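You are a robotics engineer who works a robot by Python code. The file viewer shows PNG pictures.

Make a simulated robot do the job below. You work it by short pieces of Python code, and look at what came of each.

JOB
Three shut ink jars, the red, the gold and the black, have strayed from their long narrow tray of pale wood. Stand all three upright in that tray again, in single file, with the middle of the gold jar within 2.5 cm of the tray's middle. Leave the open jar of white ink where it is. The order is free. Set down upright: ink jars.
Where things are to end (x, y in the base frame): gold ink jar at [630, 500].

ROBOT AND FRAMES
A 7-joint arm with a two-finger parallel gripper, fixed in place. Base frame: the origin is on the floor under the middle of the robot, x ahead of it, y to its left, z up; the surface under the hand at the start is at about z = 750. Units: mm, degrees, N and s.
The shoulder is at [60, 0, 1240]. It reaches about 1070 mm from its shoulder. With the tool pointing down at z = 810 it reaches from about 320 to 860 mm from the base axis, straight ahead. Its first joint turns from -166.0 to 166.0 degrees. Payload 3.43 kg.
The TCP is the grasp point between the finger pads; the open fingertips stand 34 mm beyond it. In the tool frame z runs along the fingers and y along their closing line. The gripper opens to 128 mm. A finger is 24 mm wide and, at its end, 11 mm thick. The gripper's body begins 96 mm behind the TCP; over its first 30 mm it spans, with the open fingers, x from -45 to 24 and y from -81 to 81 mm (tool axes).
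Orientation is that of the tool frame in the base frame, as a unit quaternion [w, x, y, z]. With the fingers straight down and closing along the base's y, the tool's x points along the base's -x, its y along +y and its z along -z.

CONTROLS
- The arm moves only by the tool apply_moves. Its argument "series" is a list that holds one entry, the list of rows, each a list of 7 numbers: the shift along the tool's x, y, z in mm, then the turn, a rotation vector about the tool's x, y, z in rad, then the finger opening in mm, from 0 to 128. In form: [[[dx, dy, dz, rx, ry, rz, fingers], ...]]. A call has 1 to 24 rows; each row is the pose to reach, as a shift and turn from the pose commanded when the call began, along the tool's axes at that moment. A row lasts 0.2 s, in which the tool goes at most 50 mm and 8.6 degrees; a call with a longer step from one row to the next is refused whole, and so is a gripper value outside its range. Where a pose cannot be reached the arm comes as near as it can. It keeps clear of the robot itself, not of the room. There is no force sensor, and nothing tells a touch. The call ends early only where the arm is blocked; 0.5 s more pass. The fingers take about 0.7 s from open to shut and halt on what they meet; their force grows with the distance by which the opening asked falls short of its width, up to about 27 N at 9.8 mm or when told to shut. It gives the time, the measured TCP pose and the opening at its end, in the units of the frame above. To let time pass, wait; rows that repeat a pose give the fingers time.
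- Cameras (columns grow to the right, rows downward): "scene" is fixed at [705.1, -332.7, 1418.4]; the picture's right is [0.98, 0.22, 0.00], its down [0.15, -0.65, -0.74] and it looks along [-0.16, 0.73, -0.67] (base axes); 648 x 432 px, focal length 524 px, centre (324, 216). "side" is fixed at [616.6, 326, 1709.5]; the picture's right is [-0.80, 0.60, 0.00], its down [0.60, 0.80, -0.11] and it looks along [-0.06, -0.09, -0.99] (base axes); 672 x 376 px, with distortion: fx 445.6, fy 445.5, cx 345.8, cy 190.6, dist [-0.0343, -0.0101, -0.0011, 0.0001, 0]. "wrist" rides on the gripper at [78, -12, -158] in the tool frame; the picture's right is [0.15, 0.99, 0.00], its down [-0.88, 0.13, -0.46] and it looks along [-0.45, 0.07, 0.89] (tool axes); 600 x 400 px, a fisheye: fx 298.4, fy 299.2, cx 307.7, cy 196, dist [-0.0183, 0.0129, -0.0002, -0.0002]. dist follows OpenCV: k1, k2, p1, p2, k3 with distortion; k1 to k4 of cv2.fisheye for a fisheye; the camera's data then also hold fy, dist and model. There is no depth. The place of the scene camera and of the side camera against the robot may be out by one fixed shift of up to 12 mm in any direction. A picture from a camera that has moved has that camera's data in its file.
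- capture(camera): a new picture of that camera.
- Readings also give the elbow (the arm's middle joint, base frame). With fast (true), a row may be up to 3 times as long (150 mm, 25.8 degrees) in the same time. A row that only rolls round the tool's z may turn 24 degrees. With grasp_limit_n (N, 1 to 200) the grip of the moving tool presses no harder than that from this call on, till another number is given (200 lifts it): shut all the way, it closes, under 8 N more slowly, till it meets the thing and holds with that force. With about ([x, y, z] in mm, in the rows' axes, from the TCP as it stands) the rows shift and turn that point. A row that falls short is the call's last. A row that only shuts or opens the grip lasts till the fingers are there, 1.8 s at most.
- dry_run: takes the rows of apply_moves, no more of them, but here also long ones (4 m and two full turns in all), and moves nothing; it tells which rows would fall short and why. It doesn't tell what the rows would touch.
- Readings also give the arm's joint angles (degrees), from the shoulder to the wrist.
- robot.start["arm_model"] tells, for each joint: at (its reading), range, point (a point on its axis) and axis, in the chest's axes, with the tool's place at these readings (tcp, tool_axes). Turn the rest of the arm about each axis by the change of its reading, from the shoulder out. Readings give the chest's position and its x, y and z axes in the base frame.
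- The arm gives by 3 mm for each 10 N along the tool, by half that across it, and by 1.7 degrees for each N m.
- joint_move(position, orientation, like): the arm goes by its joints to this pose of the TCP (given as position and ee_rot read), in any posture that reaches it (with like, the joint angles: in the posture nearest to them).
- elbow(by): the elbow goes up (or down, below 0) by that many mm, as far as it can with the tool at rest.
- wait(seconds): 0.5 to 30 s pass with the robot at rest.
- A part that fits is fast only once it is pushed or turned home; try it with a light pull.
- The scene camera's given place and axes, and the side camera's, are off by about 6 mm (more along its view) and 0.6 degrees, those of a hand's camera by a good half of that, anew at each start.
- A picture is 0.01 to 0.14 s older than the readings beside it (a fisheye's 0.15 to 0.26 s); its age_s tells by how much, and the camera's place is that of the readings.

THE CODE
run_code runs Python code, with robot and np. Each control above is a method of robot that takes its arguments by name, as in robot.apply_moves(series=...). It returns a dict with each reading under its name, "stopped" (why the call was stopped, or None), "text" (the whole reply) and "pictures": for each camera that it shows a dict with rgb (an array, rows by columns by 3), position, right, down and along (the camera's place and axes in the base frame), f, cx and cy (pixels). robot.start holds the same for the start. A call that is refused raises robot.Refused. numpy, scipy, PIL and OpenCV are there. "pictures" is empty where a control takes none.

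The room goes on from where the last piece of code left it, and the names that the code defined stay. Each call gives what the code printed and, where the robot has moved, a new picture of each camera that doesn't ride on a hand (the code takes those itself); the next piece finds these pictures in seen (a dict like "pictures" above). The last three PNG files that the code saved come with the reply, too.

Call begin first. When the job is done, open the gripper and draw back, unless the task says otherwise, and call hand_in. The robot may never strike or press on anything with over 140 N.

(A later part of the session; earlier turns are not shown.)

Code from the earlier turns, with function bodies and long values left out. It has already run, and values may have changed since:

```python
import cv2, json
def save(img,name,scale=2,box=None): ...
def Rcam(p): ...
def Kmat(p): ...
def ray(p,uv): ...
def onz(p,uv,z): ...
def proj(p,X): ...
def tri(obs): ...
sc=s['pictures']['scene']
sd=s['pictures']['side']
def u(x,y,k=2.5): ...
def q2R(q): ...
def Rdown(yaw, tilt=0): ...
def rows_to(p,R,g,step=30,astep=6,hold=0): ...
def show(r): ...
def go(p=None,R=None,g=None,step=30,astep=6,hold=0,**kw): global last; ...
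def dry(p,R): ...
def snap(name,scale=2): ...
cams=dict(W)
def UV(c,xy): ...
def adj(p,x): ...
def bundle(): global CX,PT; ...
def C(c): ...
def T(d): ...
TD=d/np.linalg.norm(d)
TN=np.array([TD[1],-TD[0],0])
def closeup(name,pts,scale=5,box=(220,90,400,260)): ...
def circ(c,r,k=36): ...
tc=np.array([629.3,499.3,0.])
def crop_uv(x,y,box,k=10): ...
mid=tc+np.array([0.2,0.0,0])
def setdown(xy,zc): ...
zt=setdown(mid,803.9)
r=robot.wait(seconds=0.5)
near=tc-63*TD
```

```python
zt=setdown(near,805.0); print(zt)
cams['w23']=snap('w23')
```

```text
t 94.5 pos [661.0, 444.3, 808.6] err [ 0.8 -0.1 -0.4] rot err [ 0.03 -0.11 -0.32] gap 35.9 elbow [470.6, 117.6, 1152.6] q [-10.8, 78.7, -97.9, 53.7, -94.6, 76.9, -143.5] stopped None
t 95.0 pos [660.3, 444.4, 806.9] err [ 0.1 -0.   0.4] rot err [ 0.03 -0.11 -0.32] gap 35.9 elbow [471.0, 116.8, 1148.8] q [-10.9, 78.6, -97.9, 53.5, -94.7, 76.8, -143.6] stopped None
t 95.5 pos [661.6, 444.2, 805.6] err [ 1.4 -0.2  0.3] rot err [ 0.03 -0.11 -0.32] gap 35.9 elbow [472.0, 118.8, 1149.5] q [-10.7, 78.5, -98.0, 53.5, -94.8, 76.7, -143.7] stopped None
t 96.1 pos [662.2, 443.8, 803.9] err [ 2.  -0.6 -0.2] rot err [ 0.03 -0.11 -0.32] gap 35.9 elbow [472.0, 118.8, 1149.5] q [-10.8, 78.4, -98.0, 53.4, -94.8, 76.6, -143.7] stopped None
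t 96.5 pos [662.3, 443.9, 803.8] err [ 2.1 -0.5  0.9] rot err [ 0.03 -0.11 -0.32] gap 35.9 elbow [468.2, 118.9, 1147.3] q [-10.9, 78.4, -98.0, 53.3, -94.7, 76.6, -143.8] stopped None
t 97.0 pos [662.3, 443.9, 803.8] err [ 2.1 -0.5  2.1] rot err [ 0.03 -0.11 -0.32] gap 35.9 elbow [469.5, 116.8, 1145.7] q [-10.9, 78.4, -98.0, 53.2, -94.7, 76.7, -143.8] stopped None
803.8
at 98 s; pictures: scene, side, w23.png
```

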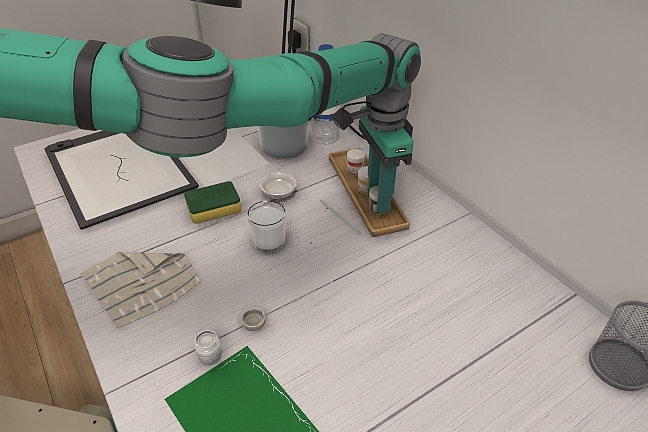

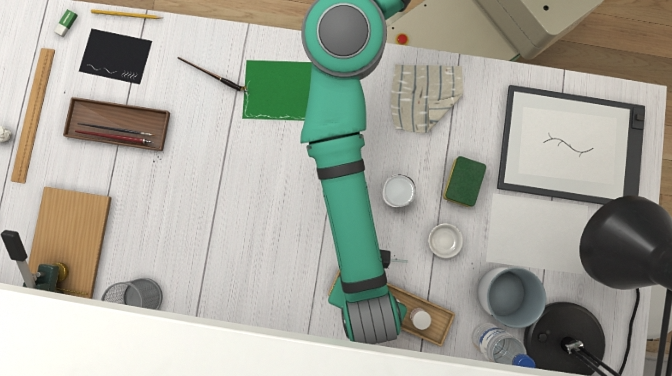

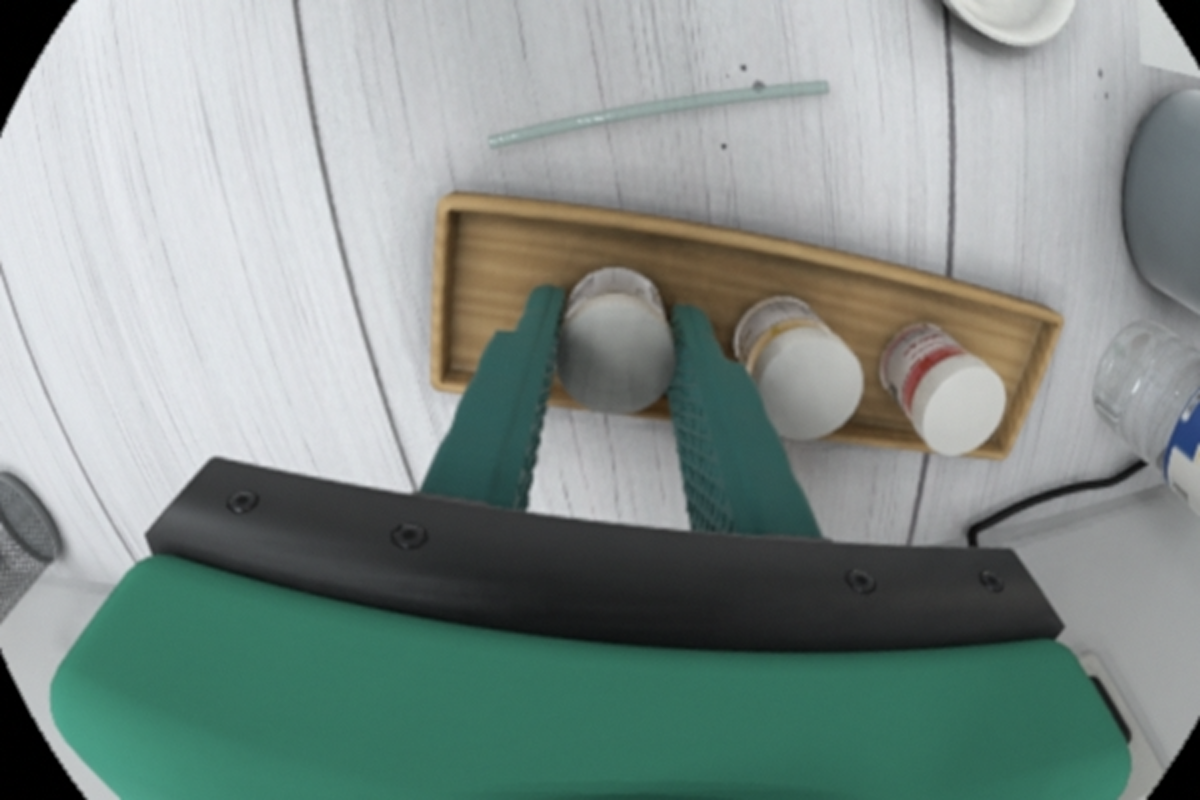

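```python
go(near+[0,0,803],hold=1)
go(g=43,hold=2)
go(g=50,hold=1)
go(near+[0,0,885],step=10)
cams['w24']=snap('w24')
go([560,380,920],g=128,step=25)
go([480,170,980],Rdown(0),step=28)
robot.wait(seconds=2)
cams['sc2']=robot.capture(camera='scene')['pictures']['scene']
cams['sd2']=robot.capture(camera='side')['pictures']['side']
save(cams['sc2']['rgb'],'a.png',7,(300,130,430,250))
save(cams['sd2']['rgb'],'b.png',7,(320,250,470,360))
for nm,a,b in [('scene',sc,cams['sc2']),('side',sd,cams['sd2'])]:
    print(nm,a['rgb'].shape,b['rgb'].shape)
```

```text
t 98.0 pos [661.7, 443.8, 803.8] err [ 1.5 -0.6  0.8] rot err [ 0.06 -0.22 -0.32] gap 35.9 elbow [471.0, 117.6, 1147.3] q [-10.7, 78.4, -98.1, 53.7, -94.9, 76.5, -143.5] stopped None
t 99.1 pos [661.0, 443.5, 801.8] err [ 0.8 -0.9 -1.2] rot err [ 0.06 -0.22 -0.32] gap 43.0 elbow [470.9, 117.2, 1148.1] q [-10.7, 78.4, -98.1, 53.7, -94.9, 76.5, -143.5] stopped None
t 99.9 pos [661.0, 443.5, 801.7] err [ 0.8 -0.9 -1.3] rot err [-0.05 -0.25 -0.32] gap 50.0 elbow [470.9, 117.2, 1148.1] q [-10.7, 78.3, -98.1, 53.6, -94.9, 76.5, -143.5] stopped None
t 102.5 pos [660.8, 443.9, 885.3] err [ 0.6 -0.5  0.3] rot err [-0.05 -0.25 -0.32] gap 50.0 elbow [482.2, 105.8, 1194.4] q [-8.6, 84.2, -96.0, 59.1, -92.0, 81.8, -141.1] stopped None
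t 104.9 pos [561.3, 378.6, 920.1] err [ 1.3 -1.4  0.1] rot err [-0.14  0.08 -0.18] gap 127.8 elbow [497.8, -0.7, 1211.1] q [5.4, 86.8, -95.7, 91.1, -93.2, 84.4, -123.2] stopped None
t 107.5 pos [480.9, 170.0, 979.8] err [ 0.9  0.  -0.2] rot err [ 0.23 -0.34 -0.23] gap 127.8 elbow [440.1, -215.3, 1251.8] q [35.0, 91.6, -92.4, 125.0, -90.2, 86.9, -89.9] stopped None
scene (432, 648, 3) (432, 648, 3)
side (376, 672, 3) (376, 672, 3)
at 110 s; pictures: scene, side, w24.png, a.png, b.png
```

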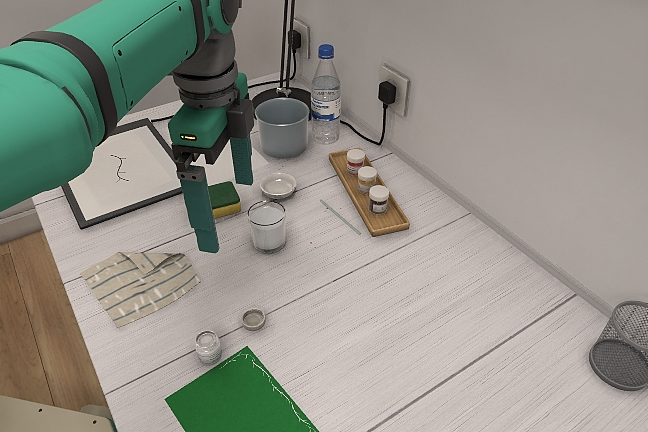

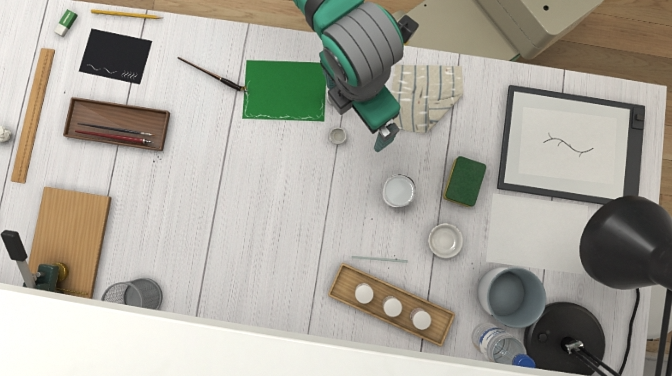

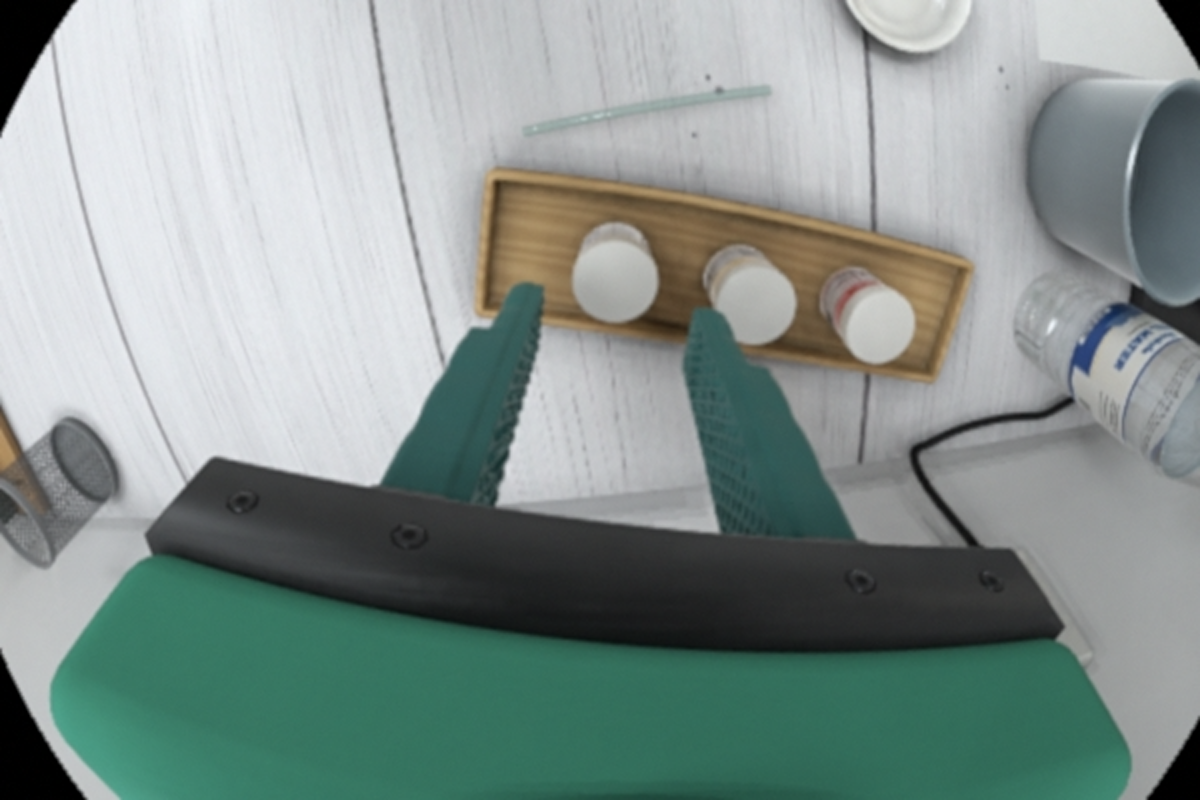

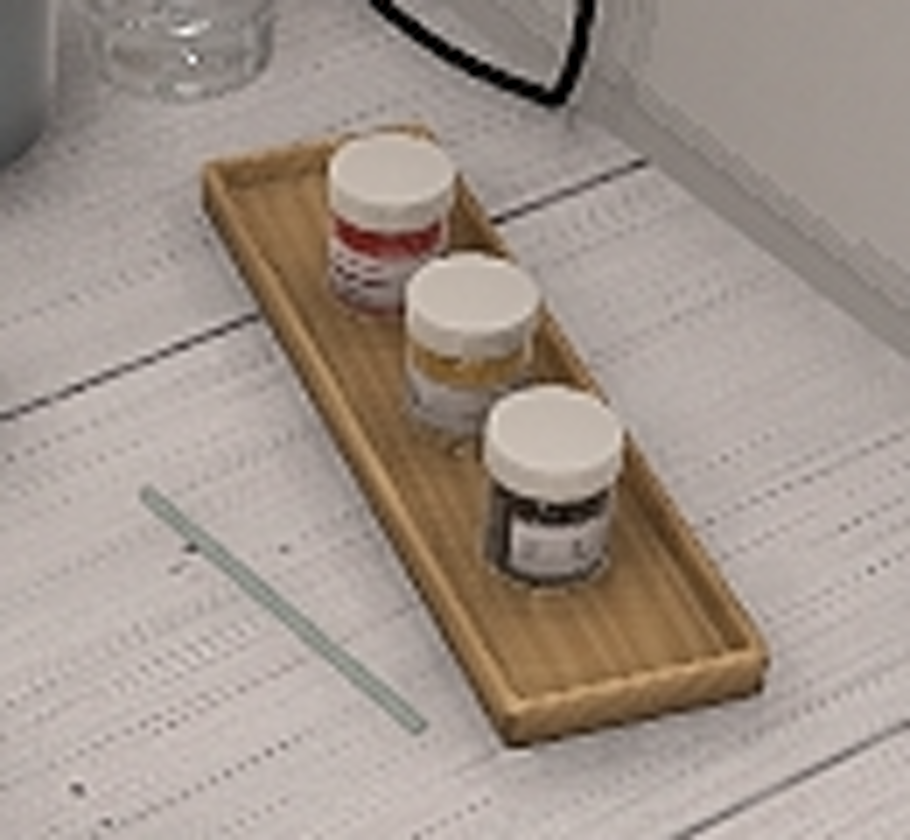

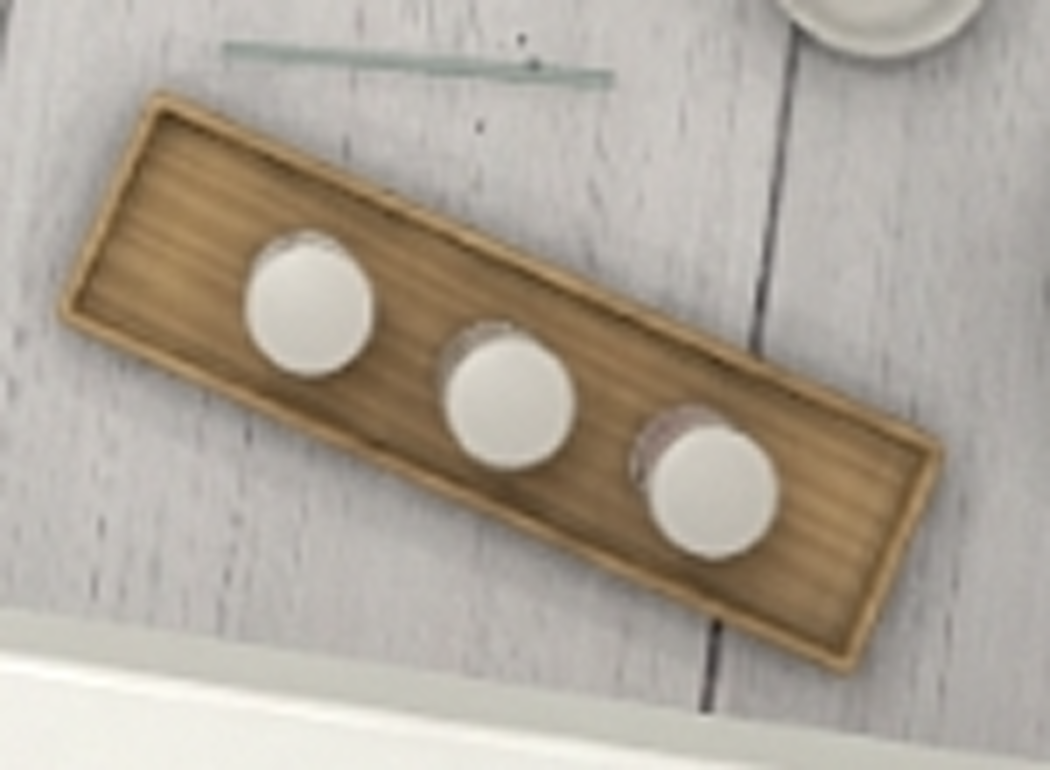

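```python
S2=adj(cams['sc2'],CX['sc']);D2=adj(cams['sd2'],CX['sd'])
cor=[onz(D2,crop_uv(*q,(320,250),7),765) for q in [(157,90),(58,312),(848,676),(945,449)]]
tm=np.mean(cor,0);print('tray middle',tm.round(1))
for nm,a,b in [('red',(392,168),(714,492)),('gold',(473,292),(511,402)),('black',(553,427),(310,311))]:
    X,e=tri([(S2,crop_uv(*a,(300,130),7)),(D2,crop_uv(*b,(320,250),7))]);print(nm,X,e,'along',round((X-tm)@TD,1),'across',round((X-tm)@TN,1))
df=lambda a,b:np.clip(np.abs(cv2.GaussianBlur(a,(3,3),0).astype(int)-cv2.GaussianBlur(b,(3,3),0))*4,0,255).astype(np.uint8)
save(df(sc['rgb'],cams['sc2']['rgb']),'a.png',1.5);save(df(sd['rgb'],cams['sd2']['rgb']),'b.png',1.5)
```

```text
tray middle [630.2 498.5 765. ]
red [598.8 553.6 799.6] [0.8, 0.8] along 63.4 across -0.4
gold [630.6 498.4 799.6] [0.5, 0.5] along -0.3 across 0.3
black [660.9 443.2 799.7] [1.2, 1.2] along -63.3 across -0.4
at 110 s; pictures: a.png, b.png
```

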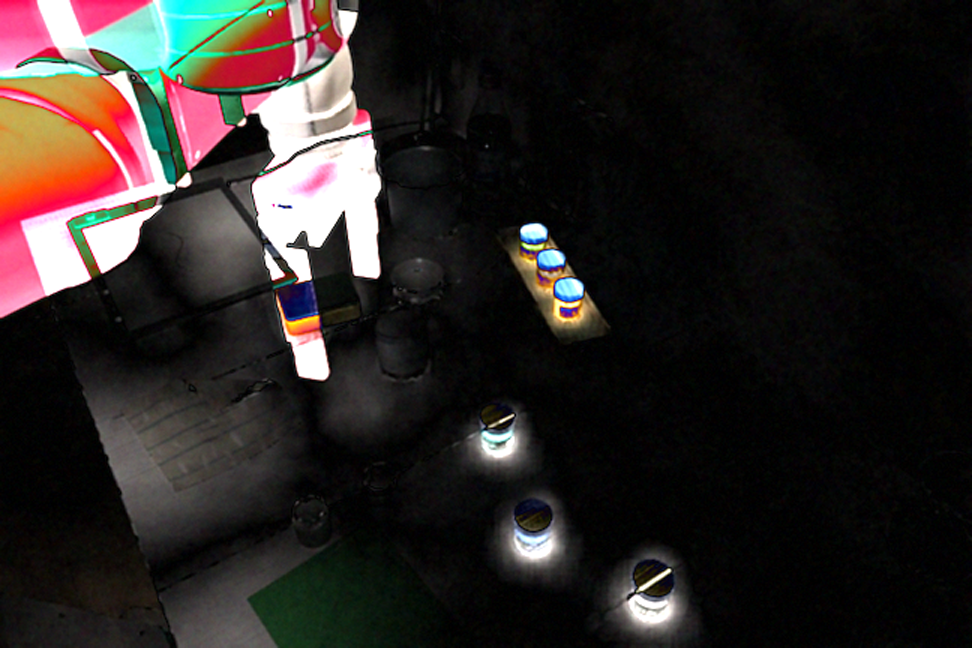

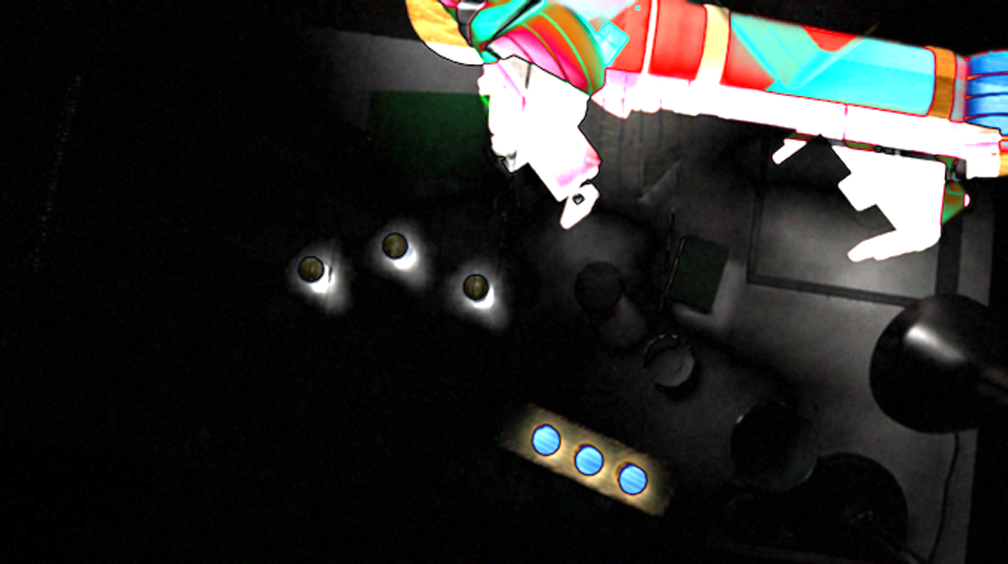

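Request:
hand_in()

```text
Handed in.
```

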